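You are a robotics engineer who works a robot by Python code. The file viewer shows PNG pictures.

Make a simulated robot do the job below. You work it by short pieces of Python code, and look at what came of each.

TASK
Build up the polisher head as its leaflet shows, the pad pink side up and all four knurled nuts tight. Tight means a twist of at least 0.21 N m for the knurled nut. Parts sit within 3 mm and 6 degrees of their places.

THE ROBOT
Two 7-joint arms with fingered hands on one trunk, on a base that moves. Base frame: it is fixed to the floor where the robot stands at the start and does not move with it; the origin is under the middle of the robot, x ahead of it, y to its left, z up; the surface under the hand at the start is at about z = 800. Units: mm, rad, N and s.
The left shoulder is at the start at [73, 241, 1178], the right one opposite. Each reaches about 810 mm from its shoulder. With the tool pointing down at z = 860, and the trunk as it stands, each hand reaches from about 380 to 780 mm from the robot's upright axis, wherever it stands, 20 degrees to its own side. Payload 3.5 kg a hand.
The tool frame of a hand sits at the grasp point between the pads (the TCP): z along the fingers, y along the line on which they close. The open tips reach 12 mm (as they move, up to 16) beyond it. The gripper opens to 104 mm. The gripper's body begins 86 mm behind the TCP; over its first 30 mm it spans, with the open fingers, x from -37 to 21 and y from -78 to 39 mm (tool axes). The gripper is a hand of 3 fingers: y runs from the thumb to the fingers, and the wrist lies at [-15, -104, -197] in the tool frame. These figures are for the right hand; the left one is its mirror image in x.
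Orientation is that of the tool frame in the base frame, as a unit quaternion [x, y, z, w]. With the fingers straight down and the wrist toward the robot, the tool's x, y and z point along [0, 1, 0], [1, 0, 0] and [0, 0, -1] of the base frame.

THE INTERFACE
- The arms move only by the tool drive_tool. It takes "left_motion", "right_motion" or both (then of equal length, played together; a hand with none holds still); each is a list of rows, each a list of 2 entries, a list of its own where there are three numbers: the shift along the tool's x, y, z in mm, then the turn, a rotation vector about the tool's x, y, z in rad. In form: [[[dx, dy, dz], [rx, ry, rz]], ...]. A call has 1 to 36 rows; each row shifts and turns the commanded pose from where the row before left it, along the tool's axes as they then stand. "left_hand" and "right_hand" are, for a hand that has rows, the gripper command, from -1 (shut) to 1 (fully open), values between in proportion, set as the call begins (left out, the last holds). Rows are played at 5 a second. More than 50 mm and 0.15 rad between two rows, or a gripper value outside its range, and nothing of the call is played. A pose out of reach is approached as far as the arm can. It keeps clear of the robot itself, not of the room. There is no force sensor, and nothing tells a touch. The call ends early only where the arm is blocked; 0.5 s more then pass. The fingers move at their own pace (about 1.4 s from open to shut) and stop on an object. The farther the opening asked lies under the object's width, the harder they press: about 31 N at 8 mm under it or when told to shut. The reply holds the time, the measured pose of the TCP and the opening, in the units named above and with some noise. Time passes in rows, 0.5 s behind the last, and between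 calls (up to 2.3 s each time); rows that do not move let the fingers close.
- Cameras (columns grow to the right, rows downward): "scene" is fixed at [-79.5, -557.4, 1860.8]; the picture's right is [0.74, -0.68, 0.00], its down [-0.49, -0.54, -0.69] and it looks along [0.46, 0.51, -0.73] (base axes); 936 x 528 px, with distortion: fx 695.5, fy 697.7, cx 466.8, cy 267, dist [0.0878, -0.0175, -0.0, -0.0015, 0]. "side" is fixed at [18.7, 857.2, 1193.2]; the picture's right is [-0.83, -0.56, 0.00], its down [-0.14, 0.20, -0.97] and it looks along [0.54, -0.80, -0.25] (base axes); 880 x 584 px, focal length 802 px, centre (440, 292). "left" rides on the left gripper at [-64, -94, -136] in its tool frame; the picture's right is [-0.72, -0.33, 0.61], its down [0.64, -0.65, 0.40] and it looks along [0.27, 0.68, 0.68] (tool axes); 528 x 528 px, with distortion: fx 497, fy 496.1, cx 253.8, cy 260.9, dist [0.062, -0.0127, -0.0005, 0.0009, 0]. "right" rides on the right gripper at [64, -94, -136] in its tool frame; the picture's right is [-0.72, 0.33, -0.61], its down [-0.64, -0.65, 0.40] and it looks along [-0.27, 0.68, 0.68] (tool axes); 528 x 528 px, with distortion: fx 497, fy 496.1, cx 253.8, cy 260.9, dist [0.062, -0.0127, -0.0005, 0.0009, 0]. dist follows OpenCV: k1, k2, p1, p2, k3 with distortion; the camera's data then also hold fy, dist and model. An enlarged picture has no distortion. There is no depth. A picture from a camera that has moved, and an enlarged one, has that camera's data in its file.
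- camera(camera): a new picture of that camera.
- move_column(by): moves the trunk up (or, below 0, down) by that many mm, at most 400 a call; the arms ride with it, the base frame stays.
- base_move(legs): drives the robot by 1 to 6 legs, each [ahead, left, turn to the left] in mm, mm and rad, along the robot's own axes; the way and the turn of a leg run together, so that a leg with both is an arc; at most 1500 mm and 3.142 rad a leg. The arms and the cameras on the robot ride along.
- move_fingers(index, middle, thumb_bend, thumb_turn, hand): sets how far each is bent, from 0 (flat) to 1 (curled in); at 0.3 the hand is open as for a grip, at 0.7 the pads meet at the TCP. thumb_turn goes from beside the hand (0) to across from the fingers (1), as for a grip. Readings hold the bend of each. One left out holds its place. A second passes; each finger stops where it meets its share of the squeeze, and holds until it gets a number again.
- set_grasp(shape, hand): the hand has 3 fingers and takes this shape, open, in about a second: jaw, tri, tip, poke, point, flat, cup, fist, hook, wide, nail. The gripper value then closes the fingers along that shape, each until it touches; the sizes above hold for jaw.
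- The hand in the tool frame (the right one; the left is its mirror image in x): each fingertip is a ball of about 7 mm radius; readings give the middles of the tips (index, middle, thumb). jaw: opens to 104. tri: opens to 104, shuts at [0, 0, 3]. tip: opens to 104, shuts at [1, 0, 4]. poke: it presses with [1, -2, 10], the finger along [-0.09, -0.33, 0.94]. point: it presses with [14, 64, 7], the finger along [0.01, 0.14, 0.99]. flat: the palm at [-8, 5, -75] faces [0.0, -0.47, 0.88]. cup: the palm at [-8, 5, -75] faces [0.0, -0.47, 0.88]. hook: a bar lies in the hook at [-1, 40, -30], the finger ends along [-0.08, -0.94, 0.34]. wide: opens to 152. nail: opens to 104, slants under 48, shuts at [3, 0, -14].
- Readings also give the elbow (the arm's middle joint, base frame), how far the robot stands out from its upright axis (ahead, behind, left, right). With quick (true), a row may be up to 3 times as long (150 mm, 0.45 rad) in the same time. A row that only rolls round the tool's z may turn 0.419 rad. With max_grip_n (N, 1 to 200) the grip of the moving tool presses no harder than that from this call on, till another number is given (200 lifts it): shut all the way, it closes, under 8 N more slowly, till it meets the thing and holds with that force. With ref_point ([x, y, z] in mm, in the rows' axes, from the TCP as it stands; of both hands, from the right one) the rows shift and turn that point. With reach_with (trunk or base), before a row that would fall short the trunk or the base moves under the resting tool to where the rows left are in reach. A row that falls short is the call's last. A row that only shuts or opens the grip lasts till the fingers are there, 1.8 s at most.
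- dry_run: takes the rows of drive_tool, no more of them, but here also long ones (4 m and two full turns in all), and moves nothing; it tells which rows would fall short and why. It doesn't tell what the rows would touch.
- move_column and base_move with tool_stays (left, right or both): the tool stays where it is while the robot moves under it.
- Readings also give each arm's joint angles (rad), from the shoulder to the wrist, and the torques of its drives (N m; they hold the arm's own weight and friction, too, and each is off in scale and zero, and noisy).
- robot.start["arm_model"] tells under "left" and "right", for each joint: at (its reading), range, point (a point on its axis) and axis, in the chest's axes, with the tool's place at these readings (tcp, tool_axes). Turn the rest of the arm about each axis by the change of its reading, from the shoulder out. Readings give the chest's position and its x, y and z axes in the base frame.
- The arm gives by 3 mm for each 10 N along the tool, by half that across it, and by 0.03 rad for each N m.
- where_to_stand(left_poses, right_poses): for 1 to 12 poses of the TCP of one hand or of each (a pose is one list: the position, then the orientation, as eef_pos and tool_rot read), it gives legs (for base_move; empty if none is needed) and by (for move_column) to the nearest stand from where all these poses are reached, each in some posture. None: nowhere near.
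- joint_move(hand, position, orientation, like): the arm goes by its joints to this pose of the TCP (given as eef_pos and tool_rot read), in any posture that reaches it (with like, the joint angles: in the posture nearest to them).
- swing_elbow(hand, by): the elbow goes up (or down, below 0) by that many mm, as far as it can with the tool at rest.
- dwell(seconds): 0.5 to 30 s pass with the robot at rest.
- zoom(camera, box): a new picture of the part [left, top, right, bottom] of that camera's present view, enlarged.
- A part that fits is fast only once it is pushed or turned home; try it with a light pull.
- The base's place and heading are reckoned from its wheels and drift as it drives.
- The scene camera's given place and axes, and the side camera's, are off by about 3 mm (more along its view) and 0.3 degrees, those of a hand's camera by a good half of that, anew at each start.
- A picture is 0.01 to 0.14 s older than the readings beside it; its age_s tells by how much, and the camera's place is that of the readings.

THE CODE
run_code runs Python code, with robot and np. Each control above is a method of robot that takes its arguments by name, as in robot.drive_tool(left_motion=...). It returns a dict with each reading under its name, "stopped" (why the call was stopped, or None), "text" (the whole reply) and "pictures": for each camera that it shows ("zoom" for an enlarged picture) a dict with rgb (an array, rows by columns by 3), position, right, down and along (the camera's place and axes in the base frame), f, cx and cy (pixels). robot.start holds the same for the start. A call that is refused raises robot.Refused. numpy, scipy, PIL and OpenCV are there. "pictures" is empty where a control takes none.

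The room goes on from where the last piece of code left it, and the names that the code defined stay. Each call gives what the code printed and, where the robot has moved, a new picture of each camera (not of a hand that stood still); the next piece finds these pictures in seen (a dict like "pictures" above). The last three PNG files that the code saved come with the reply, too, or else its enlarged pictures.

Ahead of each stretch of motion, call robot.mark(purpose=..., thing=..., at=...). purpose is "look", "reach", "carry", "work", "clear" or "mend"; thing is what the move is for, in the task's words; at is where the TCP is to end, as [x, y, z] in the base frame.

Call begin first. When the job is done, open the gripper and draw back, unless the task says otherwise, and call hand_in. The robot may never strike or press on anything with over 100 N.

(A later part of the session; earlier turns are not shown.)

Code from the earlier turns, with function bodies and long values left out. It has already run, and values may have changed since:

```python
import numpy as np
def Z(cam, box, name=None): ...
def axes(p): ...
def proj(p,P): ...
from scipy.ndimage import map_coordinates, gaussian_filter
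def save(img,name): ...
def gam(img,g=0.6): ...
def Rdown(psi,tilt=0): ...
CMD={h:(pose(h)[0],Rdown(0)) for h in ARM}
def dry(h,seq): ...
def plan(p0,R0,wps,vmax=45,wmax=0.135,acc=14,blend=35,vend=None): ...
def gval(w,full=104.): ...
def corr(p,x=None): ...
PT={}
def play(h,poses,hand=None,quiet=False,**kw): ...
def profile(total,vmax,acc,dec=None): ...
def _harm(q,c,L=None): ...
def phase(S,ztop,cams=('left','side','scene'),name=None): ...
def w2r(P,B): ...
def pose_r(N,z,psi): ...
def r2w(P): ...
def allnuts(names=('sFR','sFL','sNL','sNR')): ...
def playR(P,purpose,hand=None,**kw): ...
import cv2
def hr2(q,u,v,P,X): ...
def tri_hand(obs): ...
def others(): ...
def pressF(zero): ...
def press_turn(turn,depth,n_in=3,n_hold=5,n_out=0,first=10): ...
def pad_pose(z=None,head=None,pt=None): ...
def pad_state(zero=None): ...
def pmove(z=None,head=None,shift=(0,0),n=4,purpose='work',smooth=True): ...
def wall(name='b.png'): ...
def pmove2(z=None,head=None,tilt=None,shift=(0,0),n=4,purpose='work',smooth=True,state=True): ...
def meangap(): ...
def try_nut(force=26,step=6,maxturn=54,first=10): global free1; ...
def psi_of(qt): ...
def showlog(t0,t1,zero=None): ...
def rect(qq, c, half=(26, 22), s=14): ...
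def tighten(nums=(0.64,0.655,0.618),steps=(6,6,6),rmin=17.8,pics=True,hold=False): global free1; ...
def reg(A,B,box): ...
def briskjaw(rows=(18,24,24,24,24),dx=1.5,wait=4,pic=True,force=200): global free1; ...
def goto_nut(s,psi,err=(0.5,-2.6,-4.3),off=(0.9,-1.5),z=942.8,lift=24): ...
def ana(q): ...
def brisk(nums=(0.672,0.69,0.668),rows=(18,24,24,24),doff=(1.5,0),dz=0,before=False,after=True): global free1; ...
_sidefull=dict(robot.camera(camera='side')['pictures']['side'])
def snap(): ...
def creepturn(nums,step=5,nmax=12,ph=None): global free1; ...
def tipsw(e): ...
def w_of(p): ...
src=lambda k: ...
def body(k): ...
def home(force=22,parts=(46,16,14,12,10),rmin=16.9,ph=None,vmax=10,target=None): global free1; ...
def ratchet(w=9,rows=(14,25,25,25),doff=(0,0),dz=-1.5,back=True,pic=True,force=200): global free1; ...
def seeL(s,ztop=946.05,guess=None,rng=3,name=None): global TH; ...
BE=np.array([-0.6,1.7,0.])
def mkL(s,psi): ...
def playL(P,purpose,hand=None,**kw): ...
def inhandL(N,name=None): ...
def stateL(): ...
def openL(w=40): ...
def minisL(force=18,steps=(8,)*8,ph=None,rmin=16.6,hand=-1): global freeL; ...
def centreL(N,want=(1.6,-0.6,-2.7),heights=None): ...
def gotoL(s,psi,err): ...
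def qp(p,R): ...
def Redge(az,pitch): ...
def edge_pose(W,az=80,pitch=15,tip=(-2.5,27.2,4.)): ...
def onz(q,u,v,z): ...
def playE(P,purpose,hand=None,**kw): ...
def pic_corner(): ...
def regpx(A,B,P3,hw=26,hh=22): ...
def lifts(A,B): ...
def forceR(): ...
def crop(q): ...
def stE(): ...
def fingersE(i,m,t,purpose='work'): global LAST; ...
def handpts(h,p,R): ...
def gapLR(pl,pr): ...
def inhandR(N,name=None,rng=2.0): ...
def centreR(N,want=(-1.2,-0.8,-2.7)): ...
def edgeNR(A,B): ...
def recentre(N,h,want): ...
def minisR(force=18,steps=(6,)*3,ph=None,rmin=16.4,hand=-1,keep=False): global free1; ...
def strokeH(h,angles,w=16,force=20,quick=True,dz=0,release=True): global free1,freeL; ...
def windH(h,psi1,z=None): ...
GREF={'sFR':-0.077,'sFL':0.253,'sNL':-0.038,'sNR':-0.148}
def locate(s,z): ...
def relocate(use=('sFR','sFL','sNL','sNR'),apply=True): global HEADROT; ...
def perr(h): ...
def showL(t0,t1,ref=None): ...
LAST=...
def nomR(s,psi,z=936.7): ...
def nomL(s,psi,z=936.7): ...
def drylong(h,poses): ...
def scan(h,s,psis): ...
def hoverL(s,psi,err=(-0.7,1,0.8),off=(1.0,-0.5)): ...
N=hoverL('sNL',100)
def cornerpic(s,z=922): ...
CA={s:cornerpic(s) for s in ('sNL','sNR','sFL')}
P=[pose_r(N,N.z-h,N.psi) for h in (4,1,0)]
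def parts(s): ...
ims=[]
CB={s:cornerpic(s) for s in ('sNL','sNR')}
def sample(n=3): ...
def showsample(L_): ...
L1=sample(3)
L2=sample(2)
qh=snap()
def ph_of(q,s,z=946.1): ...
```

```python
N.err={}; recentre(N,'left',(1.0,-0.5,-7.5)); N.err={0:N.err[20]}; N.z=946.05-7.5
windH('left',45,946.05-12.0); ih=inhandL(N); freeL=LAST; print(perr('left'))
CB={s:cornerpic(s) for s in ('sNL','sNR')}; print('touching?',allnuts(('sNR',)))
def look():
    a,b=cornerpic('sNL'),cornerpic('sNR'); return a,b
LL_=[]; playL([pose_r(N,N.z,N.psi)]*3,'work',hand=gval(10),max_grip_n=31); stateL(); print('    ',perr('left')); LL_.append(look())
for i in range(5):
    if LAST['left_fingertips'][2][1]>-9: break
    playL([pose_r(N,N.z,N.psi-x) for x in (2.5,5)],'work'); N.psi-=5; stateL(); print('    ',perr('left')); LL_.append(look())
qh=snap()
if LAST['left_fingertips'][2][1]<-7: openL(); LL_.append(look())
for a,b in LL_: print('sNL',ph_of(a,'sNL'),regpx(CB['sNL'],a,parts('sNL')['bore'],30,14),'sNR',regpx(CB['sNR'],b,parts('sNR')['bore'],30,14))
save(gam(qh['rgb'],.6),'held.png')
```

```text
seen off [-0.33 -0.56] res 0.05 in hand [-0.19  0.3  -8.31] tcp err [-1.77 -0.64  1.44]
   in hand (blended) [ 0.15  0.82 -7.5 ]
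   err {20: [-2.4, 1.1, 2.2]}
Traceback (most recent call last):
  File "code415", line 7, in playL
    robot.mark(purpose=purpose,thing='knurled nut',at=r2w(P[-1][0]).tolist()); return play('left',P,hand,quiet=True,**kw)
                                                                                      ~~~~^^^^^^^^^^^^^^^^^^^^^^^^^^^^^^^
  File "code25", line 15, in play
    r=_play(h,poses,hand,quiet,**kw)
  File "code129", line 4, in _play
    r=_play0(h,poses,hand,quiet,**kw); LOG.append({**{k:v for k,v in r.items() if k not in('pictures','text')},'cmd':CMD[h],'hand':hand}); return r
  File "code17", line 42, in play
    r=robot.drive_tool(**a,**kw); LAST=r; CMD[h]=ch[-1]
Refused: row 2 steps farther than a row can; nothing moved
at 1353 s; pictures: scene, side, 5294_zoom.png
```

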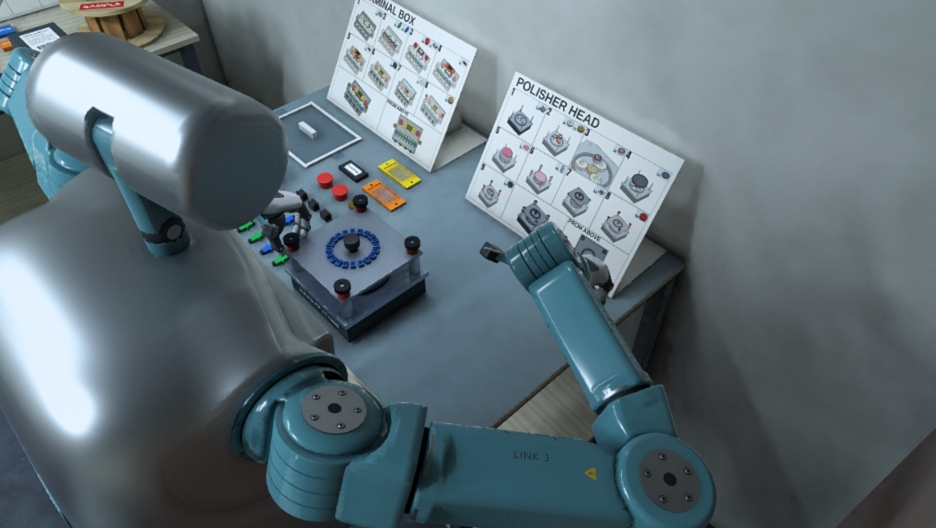

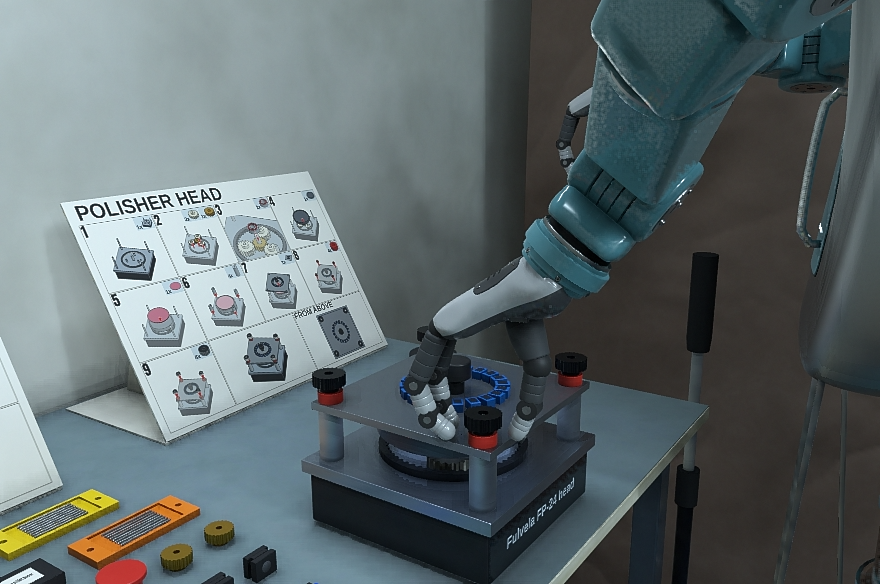

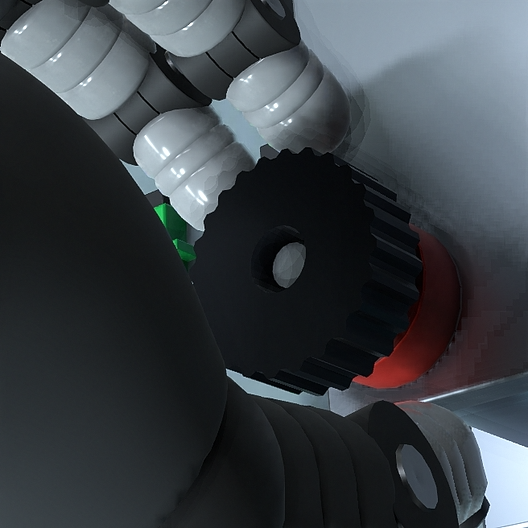

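```python
def windH(h,psi1,z=None):
    z0=N.z; z=z0 if z is None else z; psi0=N.psi; T=psi1-psi0; pr=profile(abs(T),22,8)
    P=[pose_r(N,z0+(z-z0)*x/abs(T),psi0+np.sign(T)*x) for x in pr]
    (playL(P,'work',quick=True) if h=='left' else playR(P,'work',quiet=True,quick=True)); N.psi=psi1; N.z=z
CB={s:cornerpic(s) for s in ('sNL','sNR')}
windH('left',45,946.05-12.0); ih=inhandL(N); freeL=LAST; print(perr('left'))
print('touching?',allnuts(('sNR',)))
def look():
    a,b=cornerpic('sNL'),cornerpic('sNR'); return a,b
LL_=[]; playL([pose_r(N,N.z,N.psi)]*3,'work',hand=gval(10),max_grip_n=31); stateL(); print('    ',perr('left')); LL_.append(look())
for i in range(5):
    if LAST['left_fingertips'][2][1]>-9: break
    playL([pose_r(N,N.z,N.psi-x) for x in (2.5,5)],'work'); N.psi-=5; stateL(); print('    ',perr('left')); LL_.append(look())
qh=snap()
if LAST['left_fingertips'][2][1]<-7: openL(); LL_.append(look())
for a,b in LL_: print('sNL',ph_of(a,'sNL'),regpx(CB['sNL'],a,parts('sNL')['bore'],30,14),'sNR',regpx(CB['sNR'],b,parts('sNR')['bore'],30,14))
save(gam(qh['rgb'],.6),'held.png')
```

```text
seen off [ 0.52 -0.59] res 0.03 in hand [  0.47  -1.31 -13.84] tcp err [-1.1  -0.26  0.4 ]
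   in hand (blended) [  0.89  -0.68 -12.86]
[ 2.1 -1.6  1.3]
1354.2 {'sNR': (np.float64(-0.288), (8.3, 0.176))}
touching? {'sNR': (np.float64(-0.288), (8.3, 0.176))}
1356.0 psi 45 [[-5.9, 10.0, 3.7], [11.4, 10.3, 4.5], [-9.7, 2.6, -1.1]] w 5.3 | F [10. -6.  7.] Mz -0.07 [2.9 0.8] 12.7
     [-4.9  2.5  5.5]
sNL (2.0, 0.14) (-0.005, -0.1) sNR (-0.001, -0.088)
at 1356 s; pictures: scene, left, side, held.png
```

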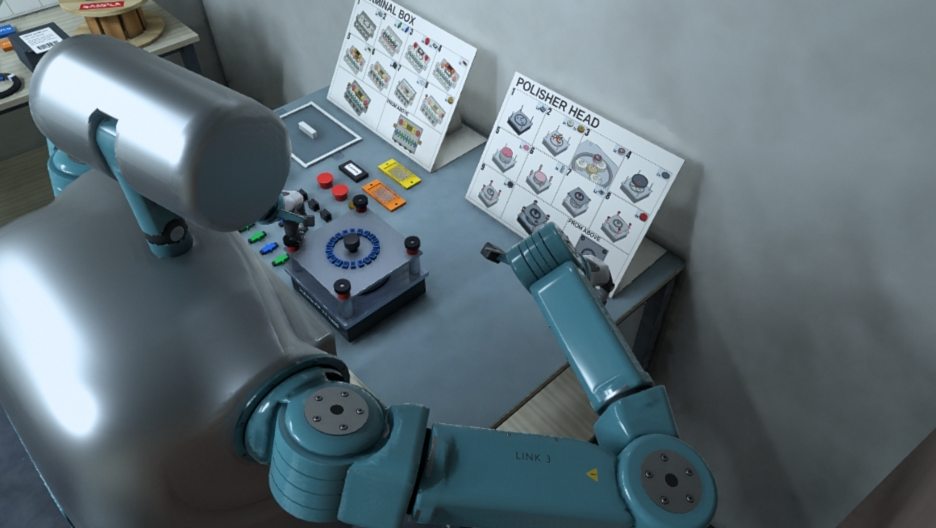

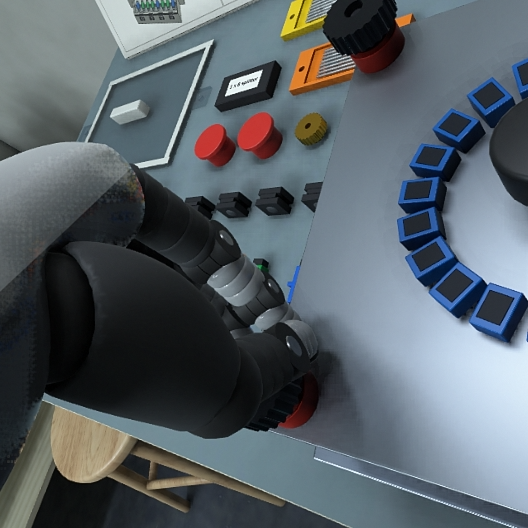

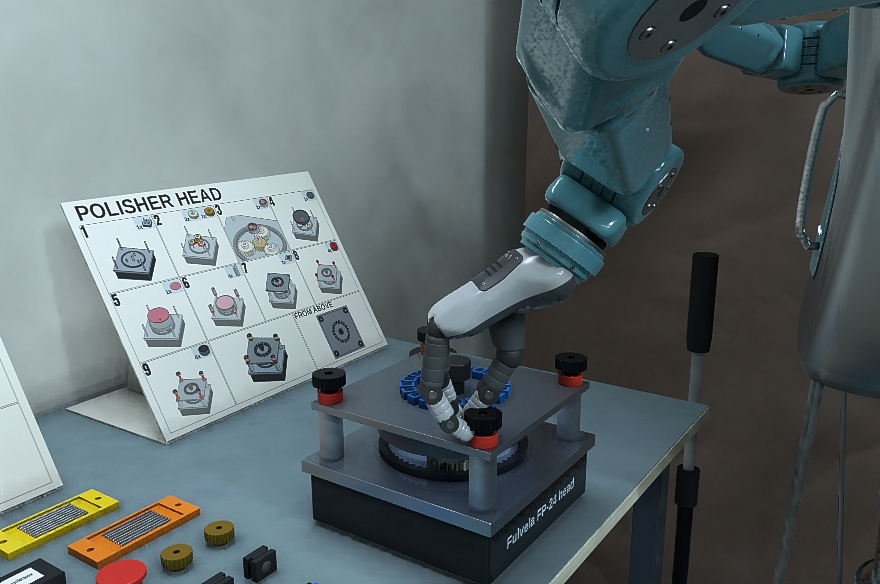

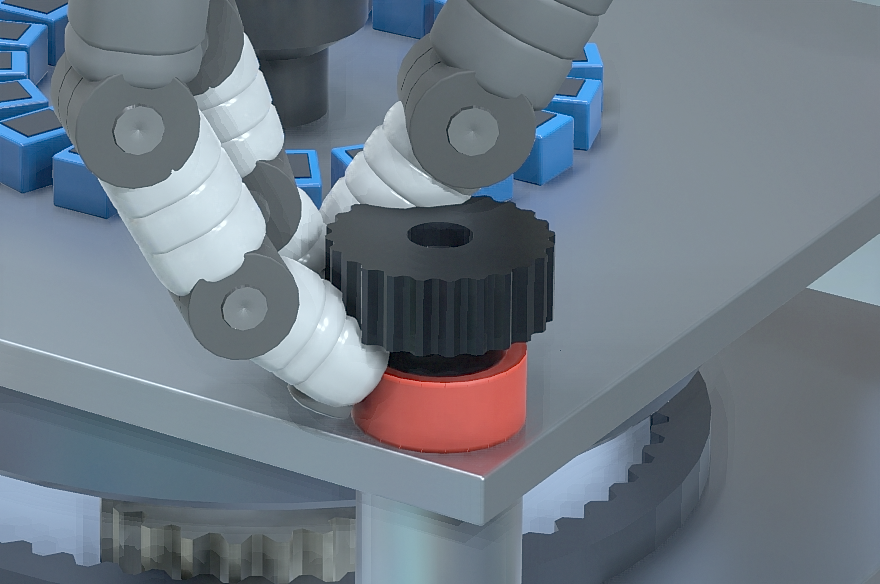

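```python
p0,R0=CMD['left']; s_=R0@np.array([-8,9,0.])
playL([(p0+s_*0.6+[0,0,3],R0),(p0+s_+[0,0,6],R0),(p0+s_+[0,0,15],R0),(p0+s_+[0,0,26],R0),(p0+s_*.7+[0,0,30],R0)],'mend'); print(perr('left'),LAST['left_fingertips'])
b=pose_r(N,946.05+15,N.psi); playL([((CMD['left'][0]+b[0])/2,R0),b],'mend',hand=gval(40),max_grip_n=200); print(perr('left'))
relocate(use=('sFL','sNL','sNR'),apply=False); allnuts()
```

```text
[ 1.8 -0.7 -0.7] [[-6.3, 12.1, 3.7], [11.1, 11.5, 3.9], [0.3, -12.5, 2.1]]
[ 1.1 -0.6  0.3]
shift [-0.02  0.01] turn -0.00 deg fit [np.float64(0.06), np.float64(0.04), np.float64(0.09)] res [[-0.06, 0.0], [0.07, 0.05], [-0.0, -0.05]]
1359.4 {'sFR': (np.float64(0.256), (8.5, 0.009)), 'sFL': (np.float64(0.155), (6.0, 0.174)), 'sNL': (np.float64(-0.04), (1.8, 0.185)), 'sNR': (np.float64(-0.093), (8.6, 0.182))}
at 1359 s; pictures: scene, left, side, 5335_zoom.png, 5337_zoom.png, 5339_zoom.png
```

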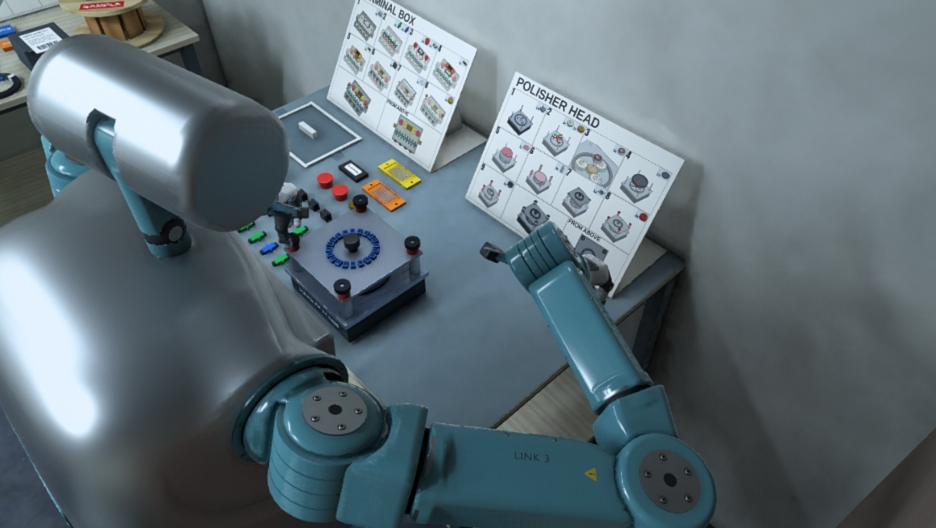

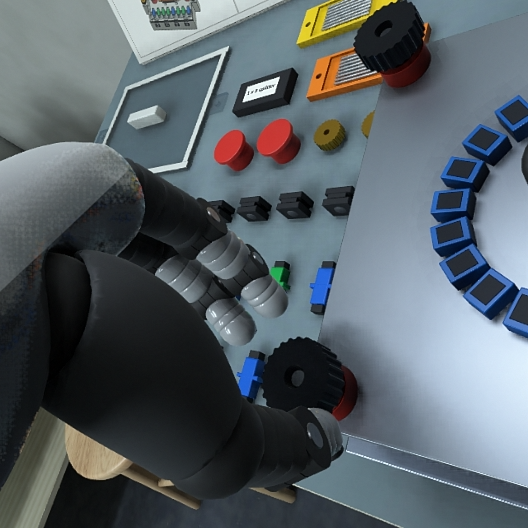

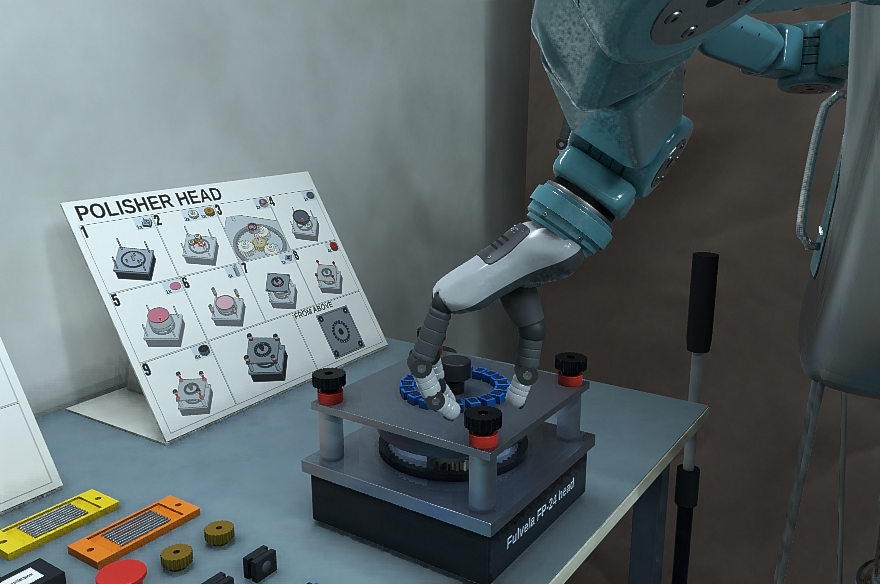

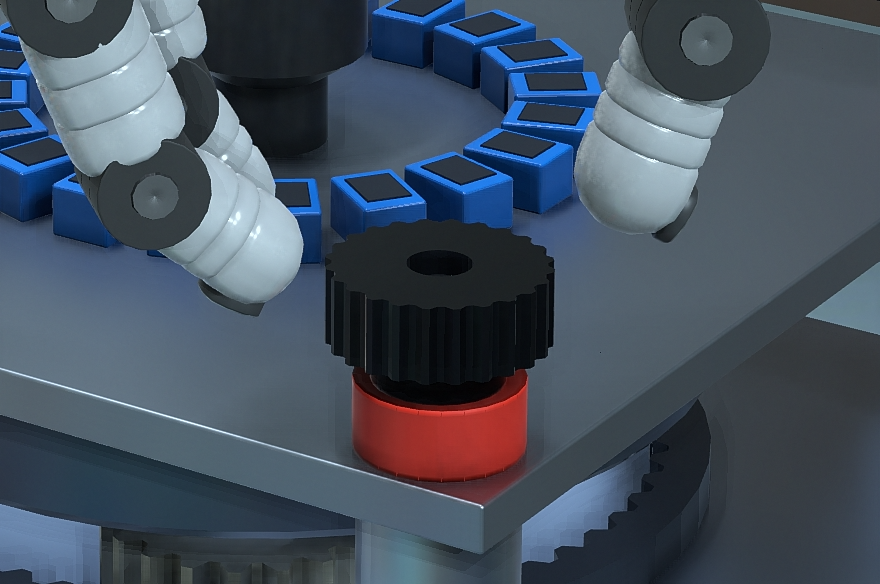

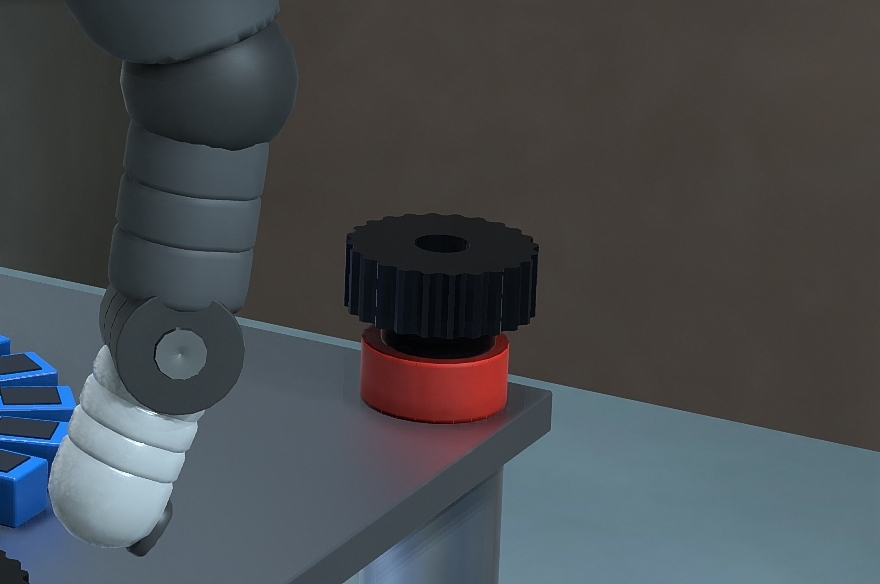

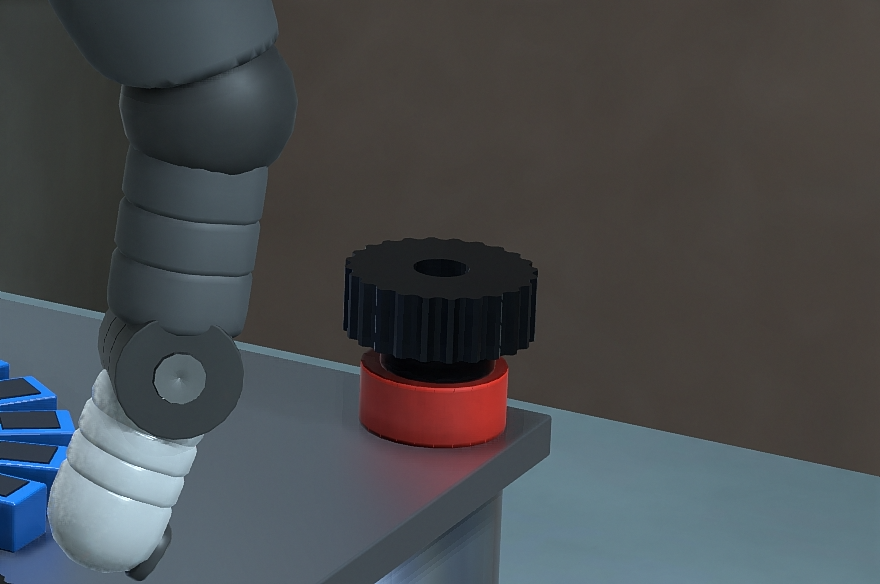

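```python
B0={s:cornerpic(s) for s in ('sNL','sNR','sFL')}
def tipR(W,psi,tip=(-2.5,27.2,4.)): R=Rdown(psi); return (w2r(W,BE)-R@np.array(tip),R)
p0,R0=CMD['right']; a=tipR([405,200,975],70); b=tipR([405,200,933],70)
P=plan(p0,R0,[(a[0]+[0,-10,20],a[1],30),(b[0],b[1])],vmax=42,acc=9,vend=5)
print(len(P),[(p,round(gapLR(nomL('sNL',p),b))) for p in (-10,20,45,70,100)],min(gapLR(CMD['left'],x) for x in P))
playE(P,'reach'); freeE=LAST; print(perr('right'))
def sinks(names=('sNL','sNR','sFL'),ref=None):
    ref=ref or B0; return {s:regpx(ref[s],cornerpic(s),np.r_[PT[s][:2],946],30,14)[1] for s in names}
for z in (928,925.5,923.5):
    playE([tipR([405,200,z+1],70),tipR([405,200,z],70)],'work'); sk=sinks(); print(z,perr('right'),forceR(),sk)
    if sk['sNR']<-0.15 and perr('right')[2]>1.5: break
ZT=z
```

```text
17 [(-10, 81), (20, 101), (45, 62), (70, 29), (100, 28)] 60.11629840051461
[-1.4 -1.6  0.2]
928 [-0.9 -0.4  0. ] [-0.2  0.8 -3.5] {'sNL': -0.044, 'sNR': -0.195, 'sFL': -0.0}
925.5 [-1.1  0.2  2. ] [-1.1  0.9 -7.9] {'sNL': -0.041, 'sNR': -0.201, 'sFL': 0.002}
at 1366 s; pictures: scene, right, side, 5353_zoom.png, 5354_zoom.png, 5355_zoom.png
```

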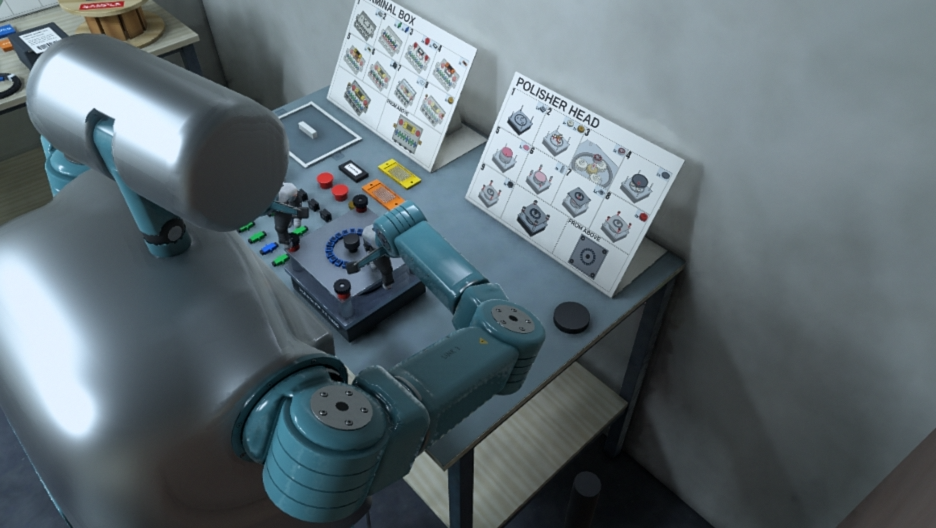

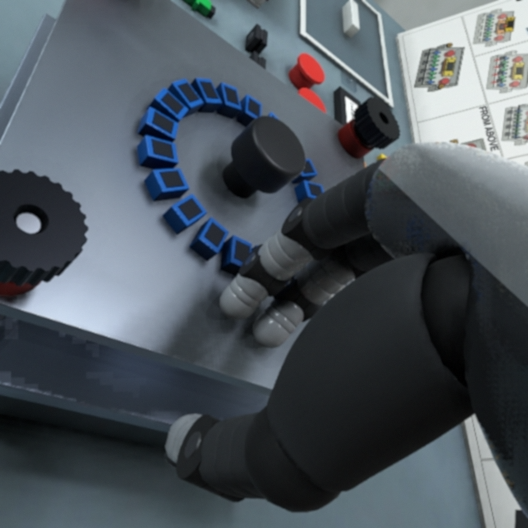

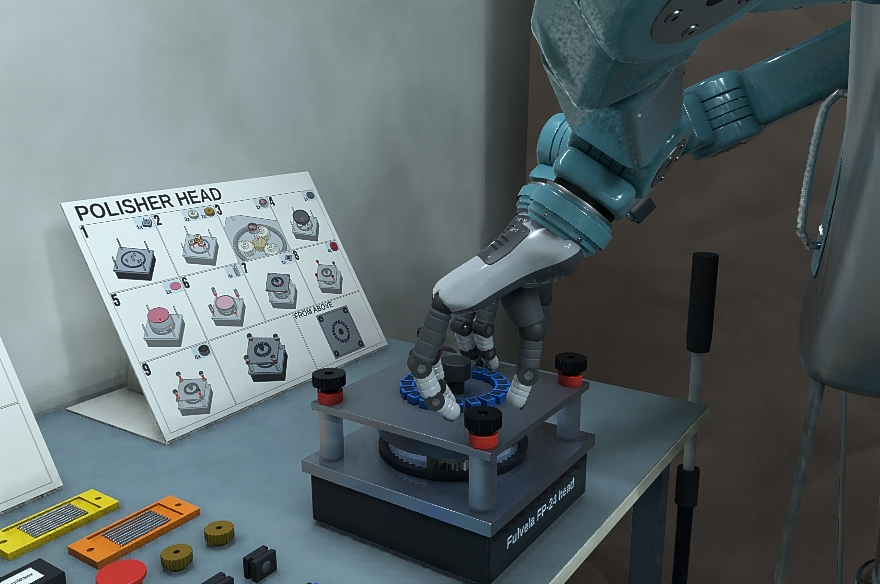

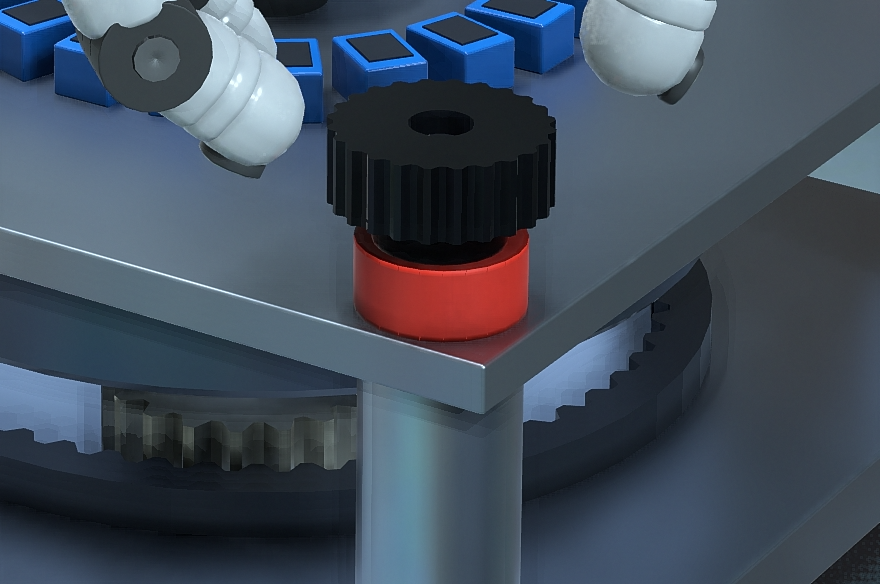

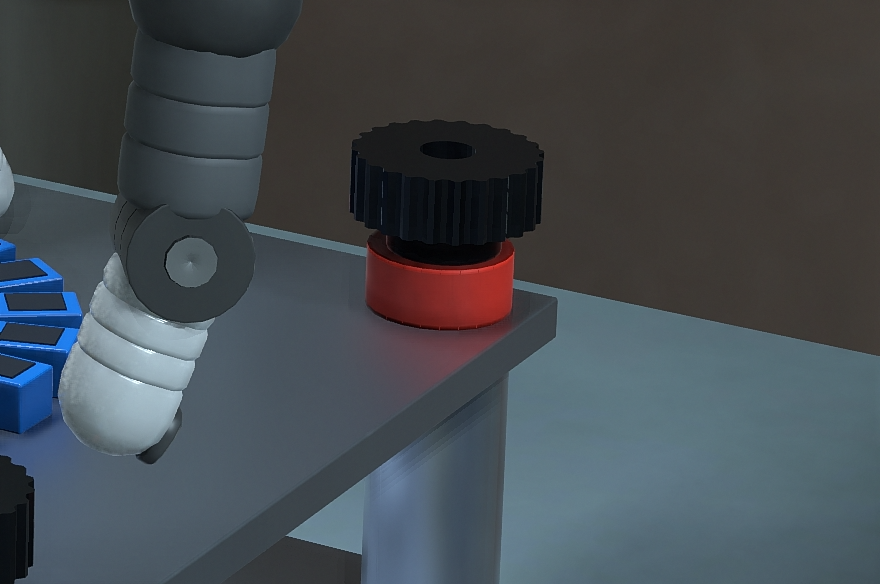

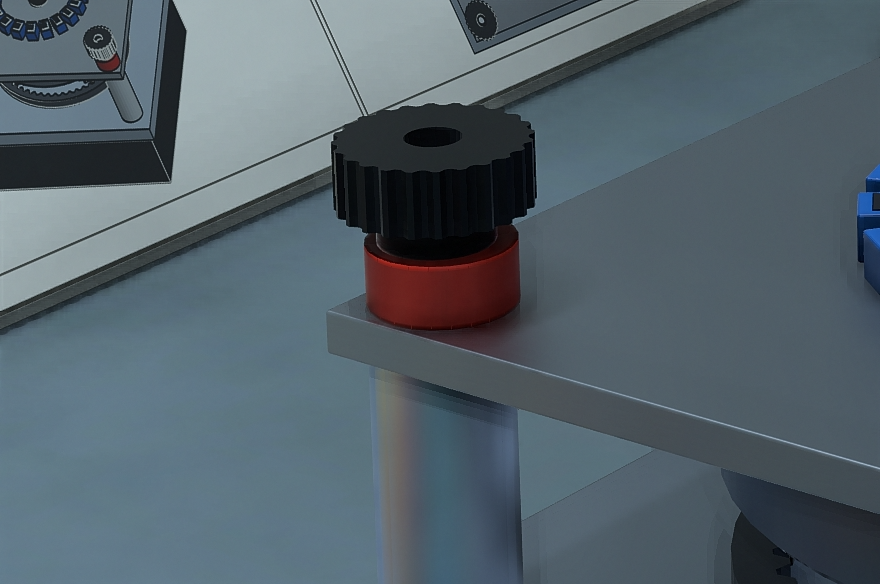

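```python
ih=centreL(N,want=(0.3,-0.5,-8.6)); recentre(N,'left',(0.3,-0.5,-8.6)); freeL=LAST
def steptest(steps,w=13,force=31,other='sNR'):
    global freeL
    s=N.name; LL_=[]; freeL=LAST
    def look(): return cornerpic(s),cornerpic(other),cornerpic(other)
    if w is not None:
        playL([pose_r(N,N.z,N.psi)]*2,'work',hand=gval(w),max_grip_n=force); stateL(); print('    ',perr('left')); LL_.append(look())
    for d in steps:
        T=LAST['left_fingertips'][2]
        if T[1]>-12 or abs(T[0])>6.5 or perr('left')[2]>6: print('grip gave'); break
        playL([pose_r(N,N.z,N.psi-x) for x in (d/2,d)],'work'); N.psi-=d; stateL(); print('    ',perr('left')); LL_.append(look())
    qh=snap()
    if LAST['left_fingertips'][2][1]<-7: openL(); LL_.append(look())
    bo=lambda s,q:regpx(B0[s],q,np.r_[PT[s][:2],946],30,14)
    for a,b,c in LL_: print(s,ph_of(a,s),bo(s,a),other,bo(other,b)[1],bo(other,c)[1])
    save(gam(qh['rgb'],.6),'held.png')
steptest((5,5,6,6))
```

```text
seen off [-0.12 -0.61] res 0.04 in hand [ 1.45 -0.78 12.8 ] tcp err [-1.37 -1.29  0.05]
   in hand (blended) [ 1.9  -0.11 13.85]
   err [-2.04  0.21  1.1 ]
seen off [-0.05 -0.35] res 0.05 in hand [ 0.01 -0.98 -9.07] tcp err [-1.37 -1.31  0.62]
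   in hand (blended) [ 0.41 -0.4  -8.16]
seen off [-0.14 -0.33] res 0.05 in hand [ 0.09 -1.04 -9.07] tcp err [-1.37 -1.31  0.62]
   in hand (blended) [ 0.48 -0.45 -8.15]
   err {45: [-1.9, 0.0, 1.5]}
1368.6 psi 45 [[-6.8, 11.7, 4.0], [12.1, 11.5, 3.3], [-2.5, -10.6, 4.0]] w 8.6 | F [ 2.  5. -7.] Mz 0.03 [2.5 1.9] 13.5
     [ 0.1 -4.1 -2.8]
grip gave
sNL (1.9, 0.15) (0.005, -0.06) sNR -0.198 -0.195
sNL (1.6, 0.18) (0.006, -0.042) sNR -0.195 -0.199
at 1370 s; pictures: scene, left, side, held.png
```

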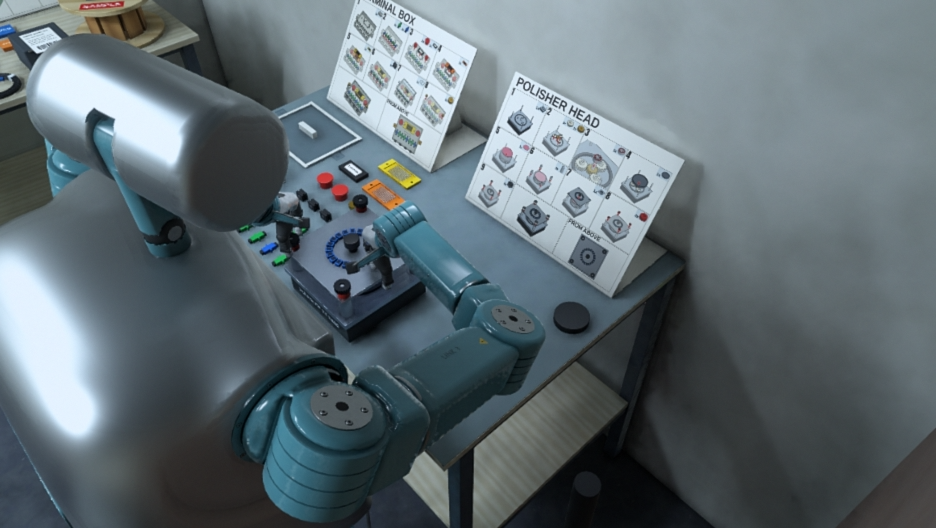

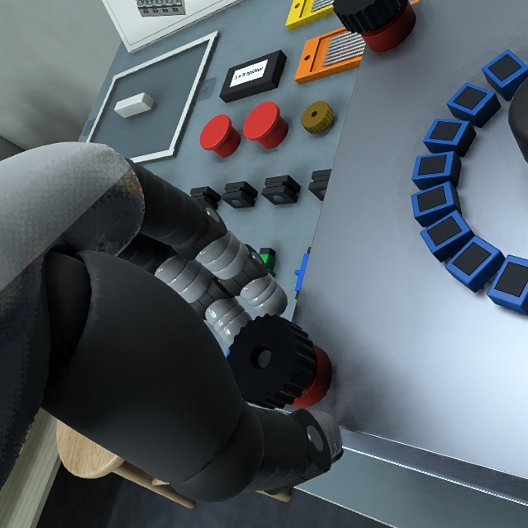

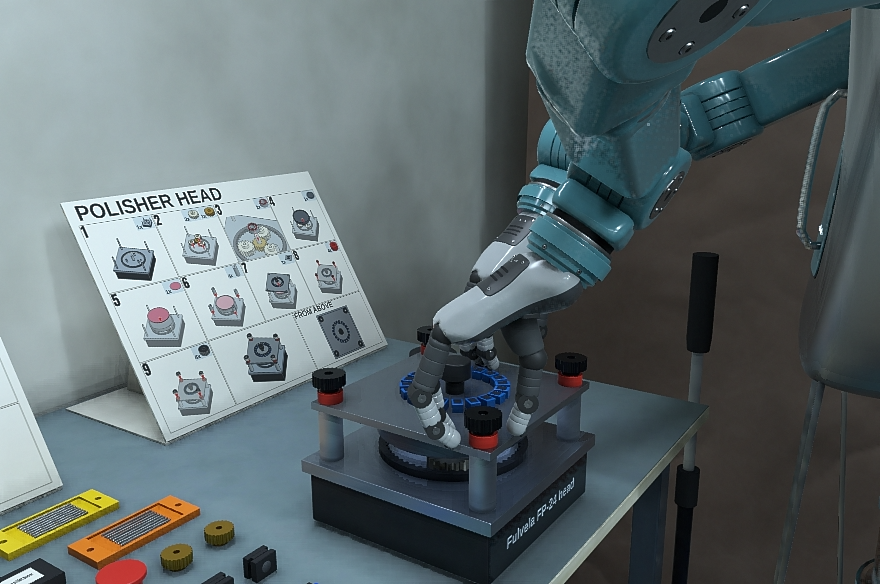

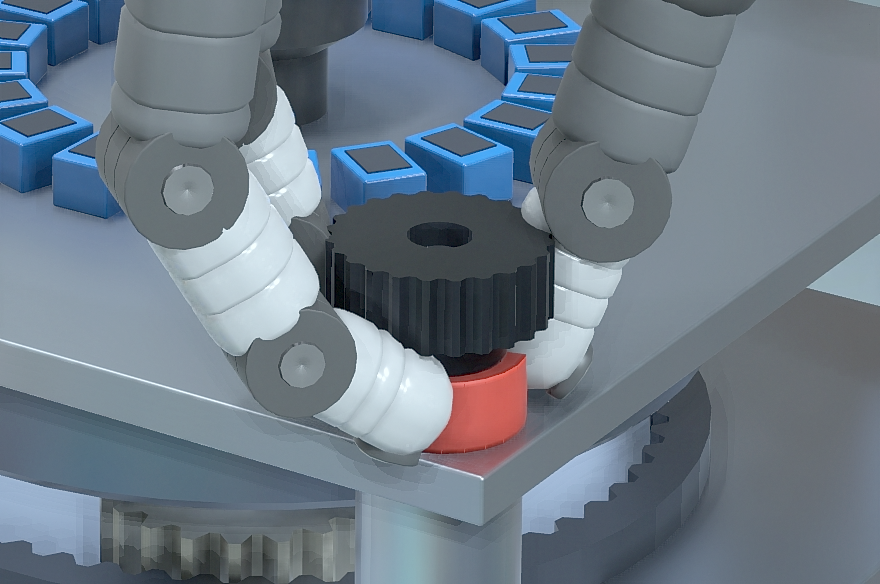

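```python
A1=cornerpic('sNL')
def reguv(A,B,u,v,hw,hh,dist=600):
    sl=np.s_[max(v-hh,0):v+hh,max(u-hw,0):u+hw]
    f=lambda q:(lambda x:(gaussian_filter(x,1.0)-gaussian_filter(x,7)))(np.log(q['rgb'].astype('f4')+8).mean(2))[sl]
    Wm=np.eye(2,3,dtype='f4')
    try: cc,Wm=cv2.findTransformECC(f(A),f(B),Wm,cv2.MOTION_TRANSLATION,(3,100,1e-6),None,1)
    except Exception: return None
    k=dist/A['f']; return round(float(Wm[0,2]*k),3),round(float(-Wm[1,2]*k/.94),3),round(cc,2)
W_={'platen edge':(110,382,45,14),'gear foot':(230,462,70,16),'ring gear':(620,375,45,30),'platen right':(650,285,40,25),'spacer':(358,520,20,40)}
img=gam(A1['rgb'],.55).copy()
for k,(u,v,hw,hh) in W_.items(): print(k,reguv(B0['sNL'],A1,u,v,hw,hh)); cv2.rectangle(img,(u-hw,v-hh),(u+hw,v+hh),(0,255,0),1)
save(img,'a1.png')
q=corr(Z('side',[350,400,560,540],None)); save(gam(q['rgb'],.5),'gap.png')
```

```text
platen edge (0.001, -0.001, 1.0)
gear foot (0.001, -0.013, 0.96)
ring gear (0.0, -0.003, 1.0)
platen right (-0.029, -0.096, 0.79)
spacer (-0.034, -0.02, 0.99)
at 1370 s; pictures: a1.png, gap.png
```

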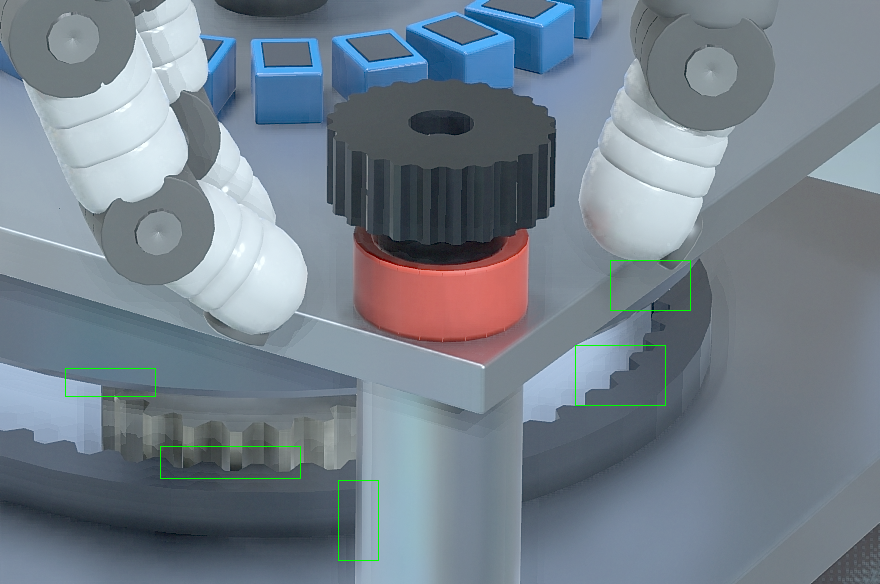

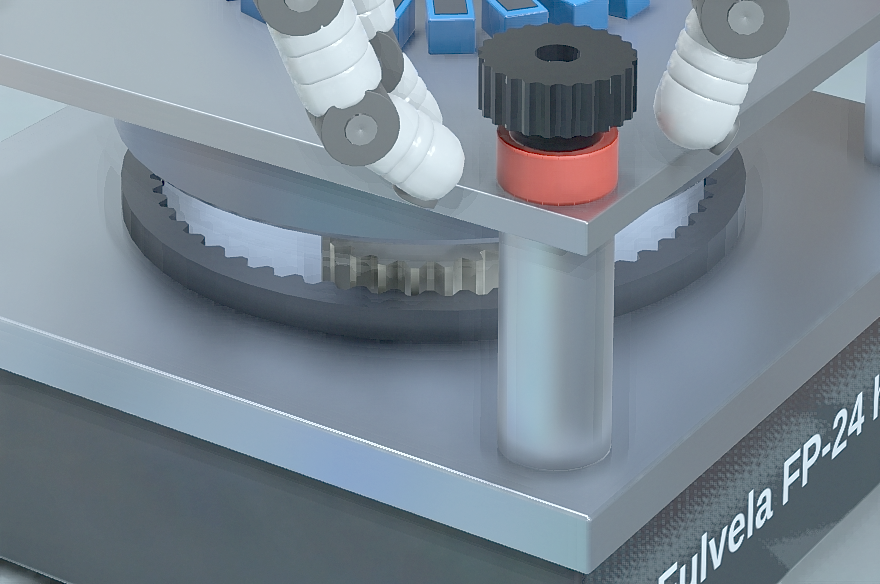

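```python
print([(p,round(gapLR(nomL('sFL',p,943),CMD['right']))) for p in (-60,-30,0,30,60,80,100,120)])
psi0=-10 if gapLR(nomL('sFL',45,943),CMD['right'])<10 else 70
print(psi0, dry('left',[(CMD['left'][0]+[0,0,32],CMD['left'][1]),nomL('sFL',psi0,969)]+[nomL('sFL',psi0-x,943) for x in range(0,181,20)])['text'][:200])
```

```text
[(-60, 81), (-30, 99), (0, 51), (30, 30), (60, 57), (80, 57), (100, 65), (120, 77)]
70 left hand would fall short: row 1 (row 1: joint 4 at its end (1 is at the shoulder); short by 6.0 mm and 0.0 rad; another posture of the arm reaches the last pose; with reach_with the robot looks for
at 1370 s; pictures: scene, side
```

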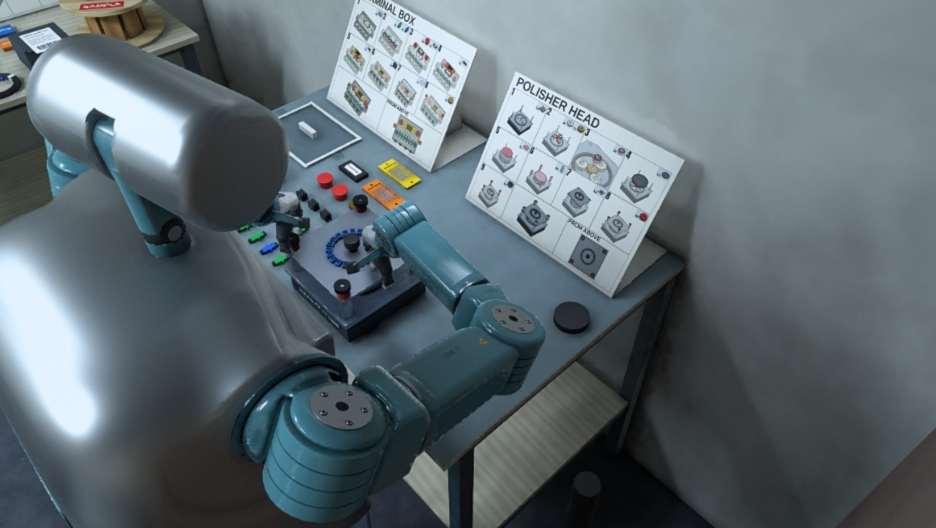

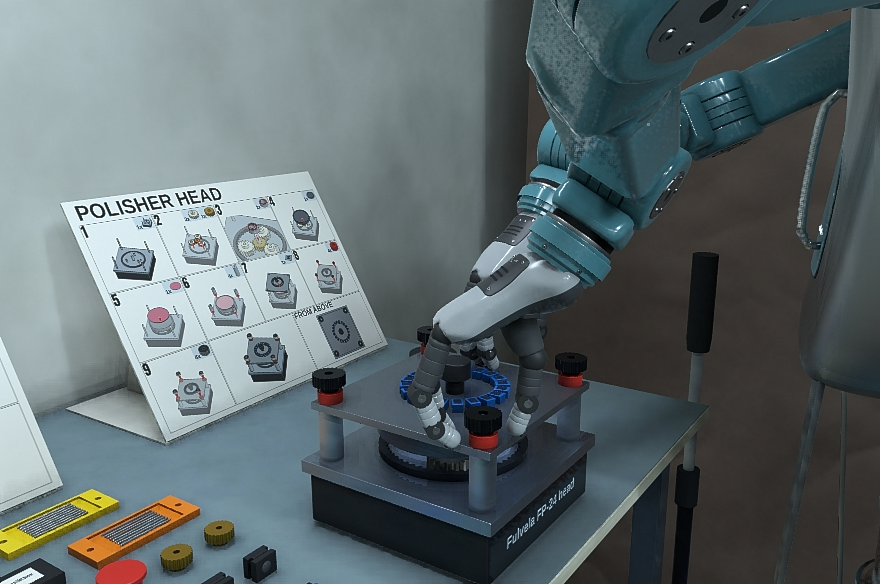

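```python
def hoverL(s,psi,err=(-1.3,0.9,0.5),off=(1.5,-0.5),mid=None,zc=966):
    M=mkL(s,psi); M.Sr=w2r(np.r_[PT[s][:2],946.05],BE)[:2]; M.off=np.array(off); M.err={psi:np.array(err,float)}; p0,R0=CMD['left']; a=pose_r(M,zc+2,psi); b=pose_r(M,956.5,psi)
    R1=R0 if mid is None else Rdown(mid)
    P=plan(p0,R0,[(np.r_[p0[:2],zc],R1,6),(a[0],a[1],7),(b[0],b[1])],vmax=30,acc=8); print('gap',round(min(gapLR(x,CMD['right']) for x in P)))
    playL(P,'reach'); return M
N=hoverL('sFL',70,mid=60); NL_=N; print(perr('left'),sinks())
ih=centreL(N,want=(1.8,-0.5,-2.9))
```

```text
gap 36
[ 0.9 -0.1  1.1] {'sNL': -0.04, 'sNR': -0.2, 'sFL': 0.004}
seen off [0.15 0.67] res 0.05 in hand [ 0.3  -0.13 10.78] tcp err [-1.77 -0.09  0.83]
   in hand (blended) [ 0.54  0.24 11.35]
   err [-2.45  0.53  1.4 ]
seen off [-0.05  1.3 ] res 0.06 in hand [ 2.41 -0.97 -2.74] tcp err [-1.17  0.36  1.55]
   in hand (blended) [ 2.52 -0.81 -2.49]
at 1373 s; pictures: scene, left, side, 5385_zoom.png, 5387_zoom.png, 5391_zoom.png
```

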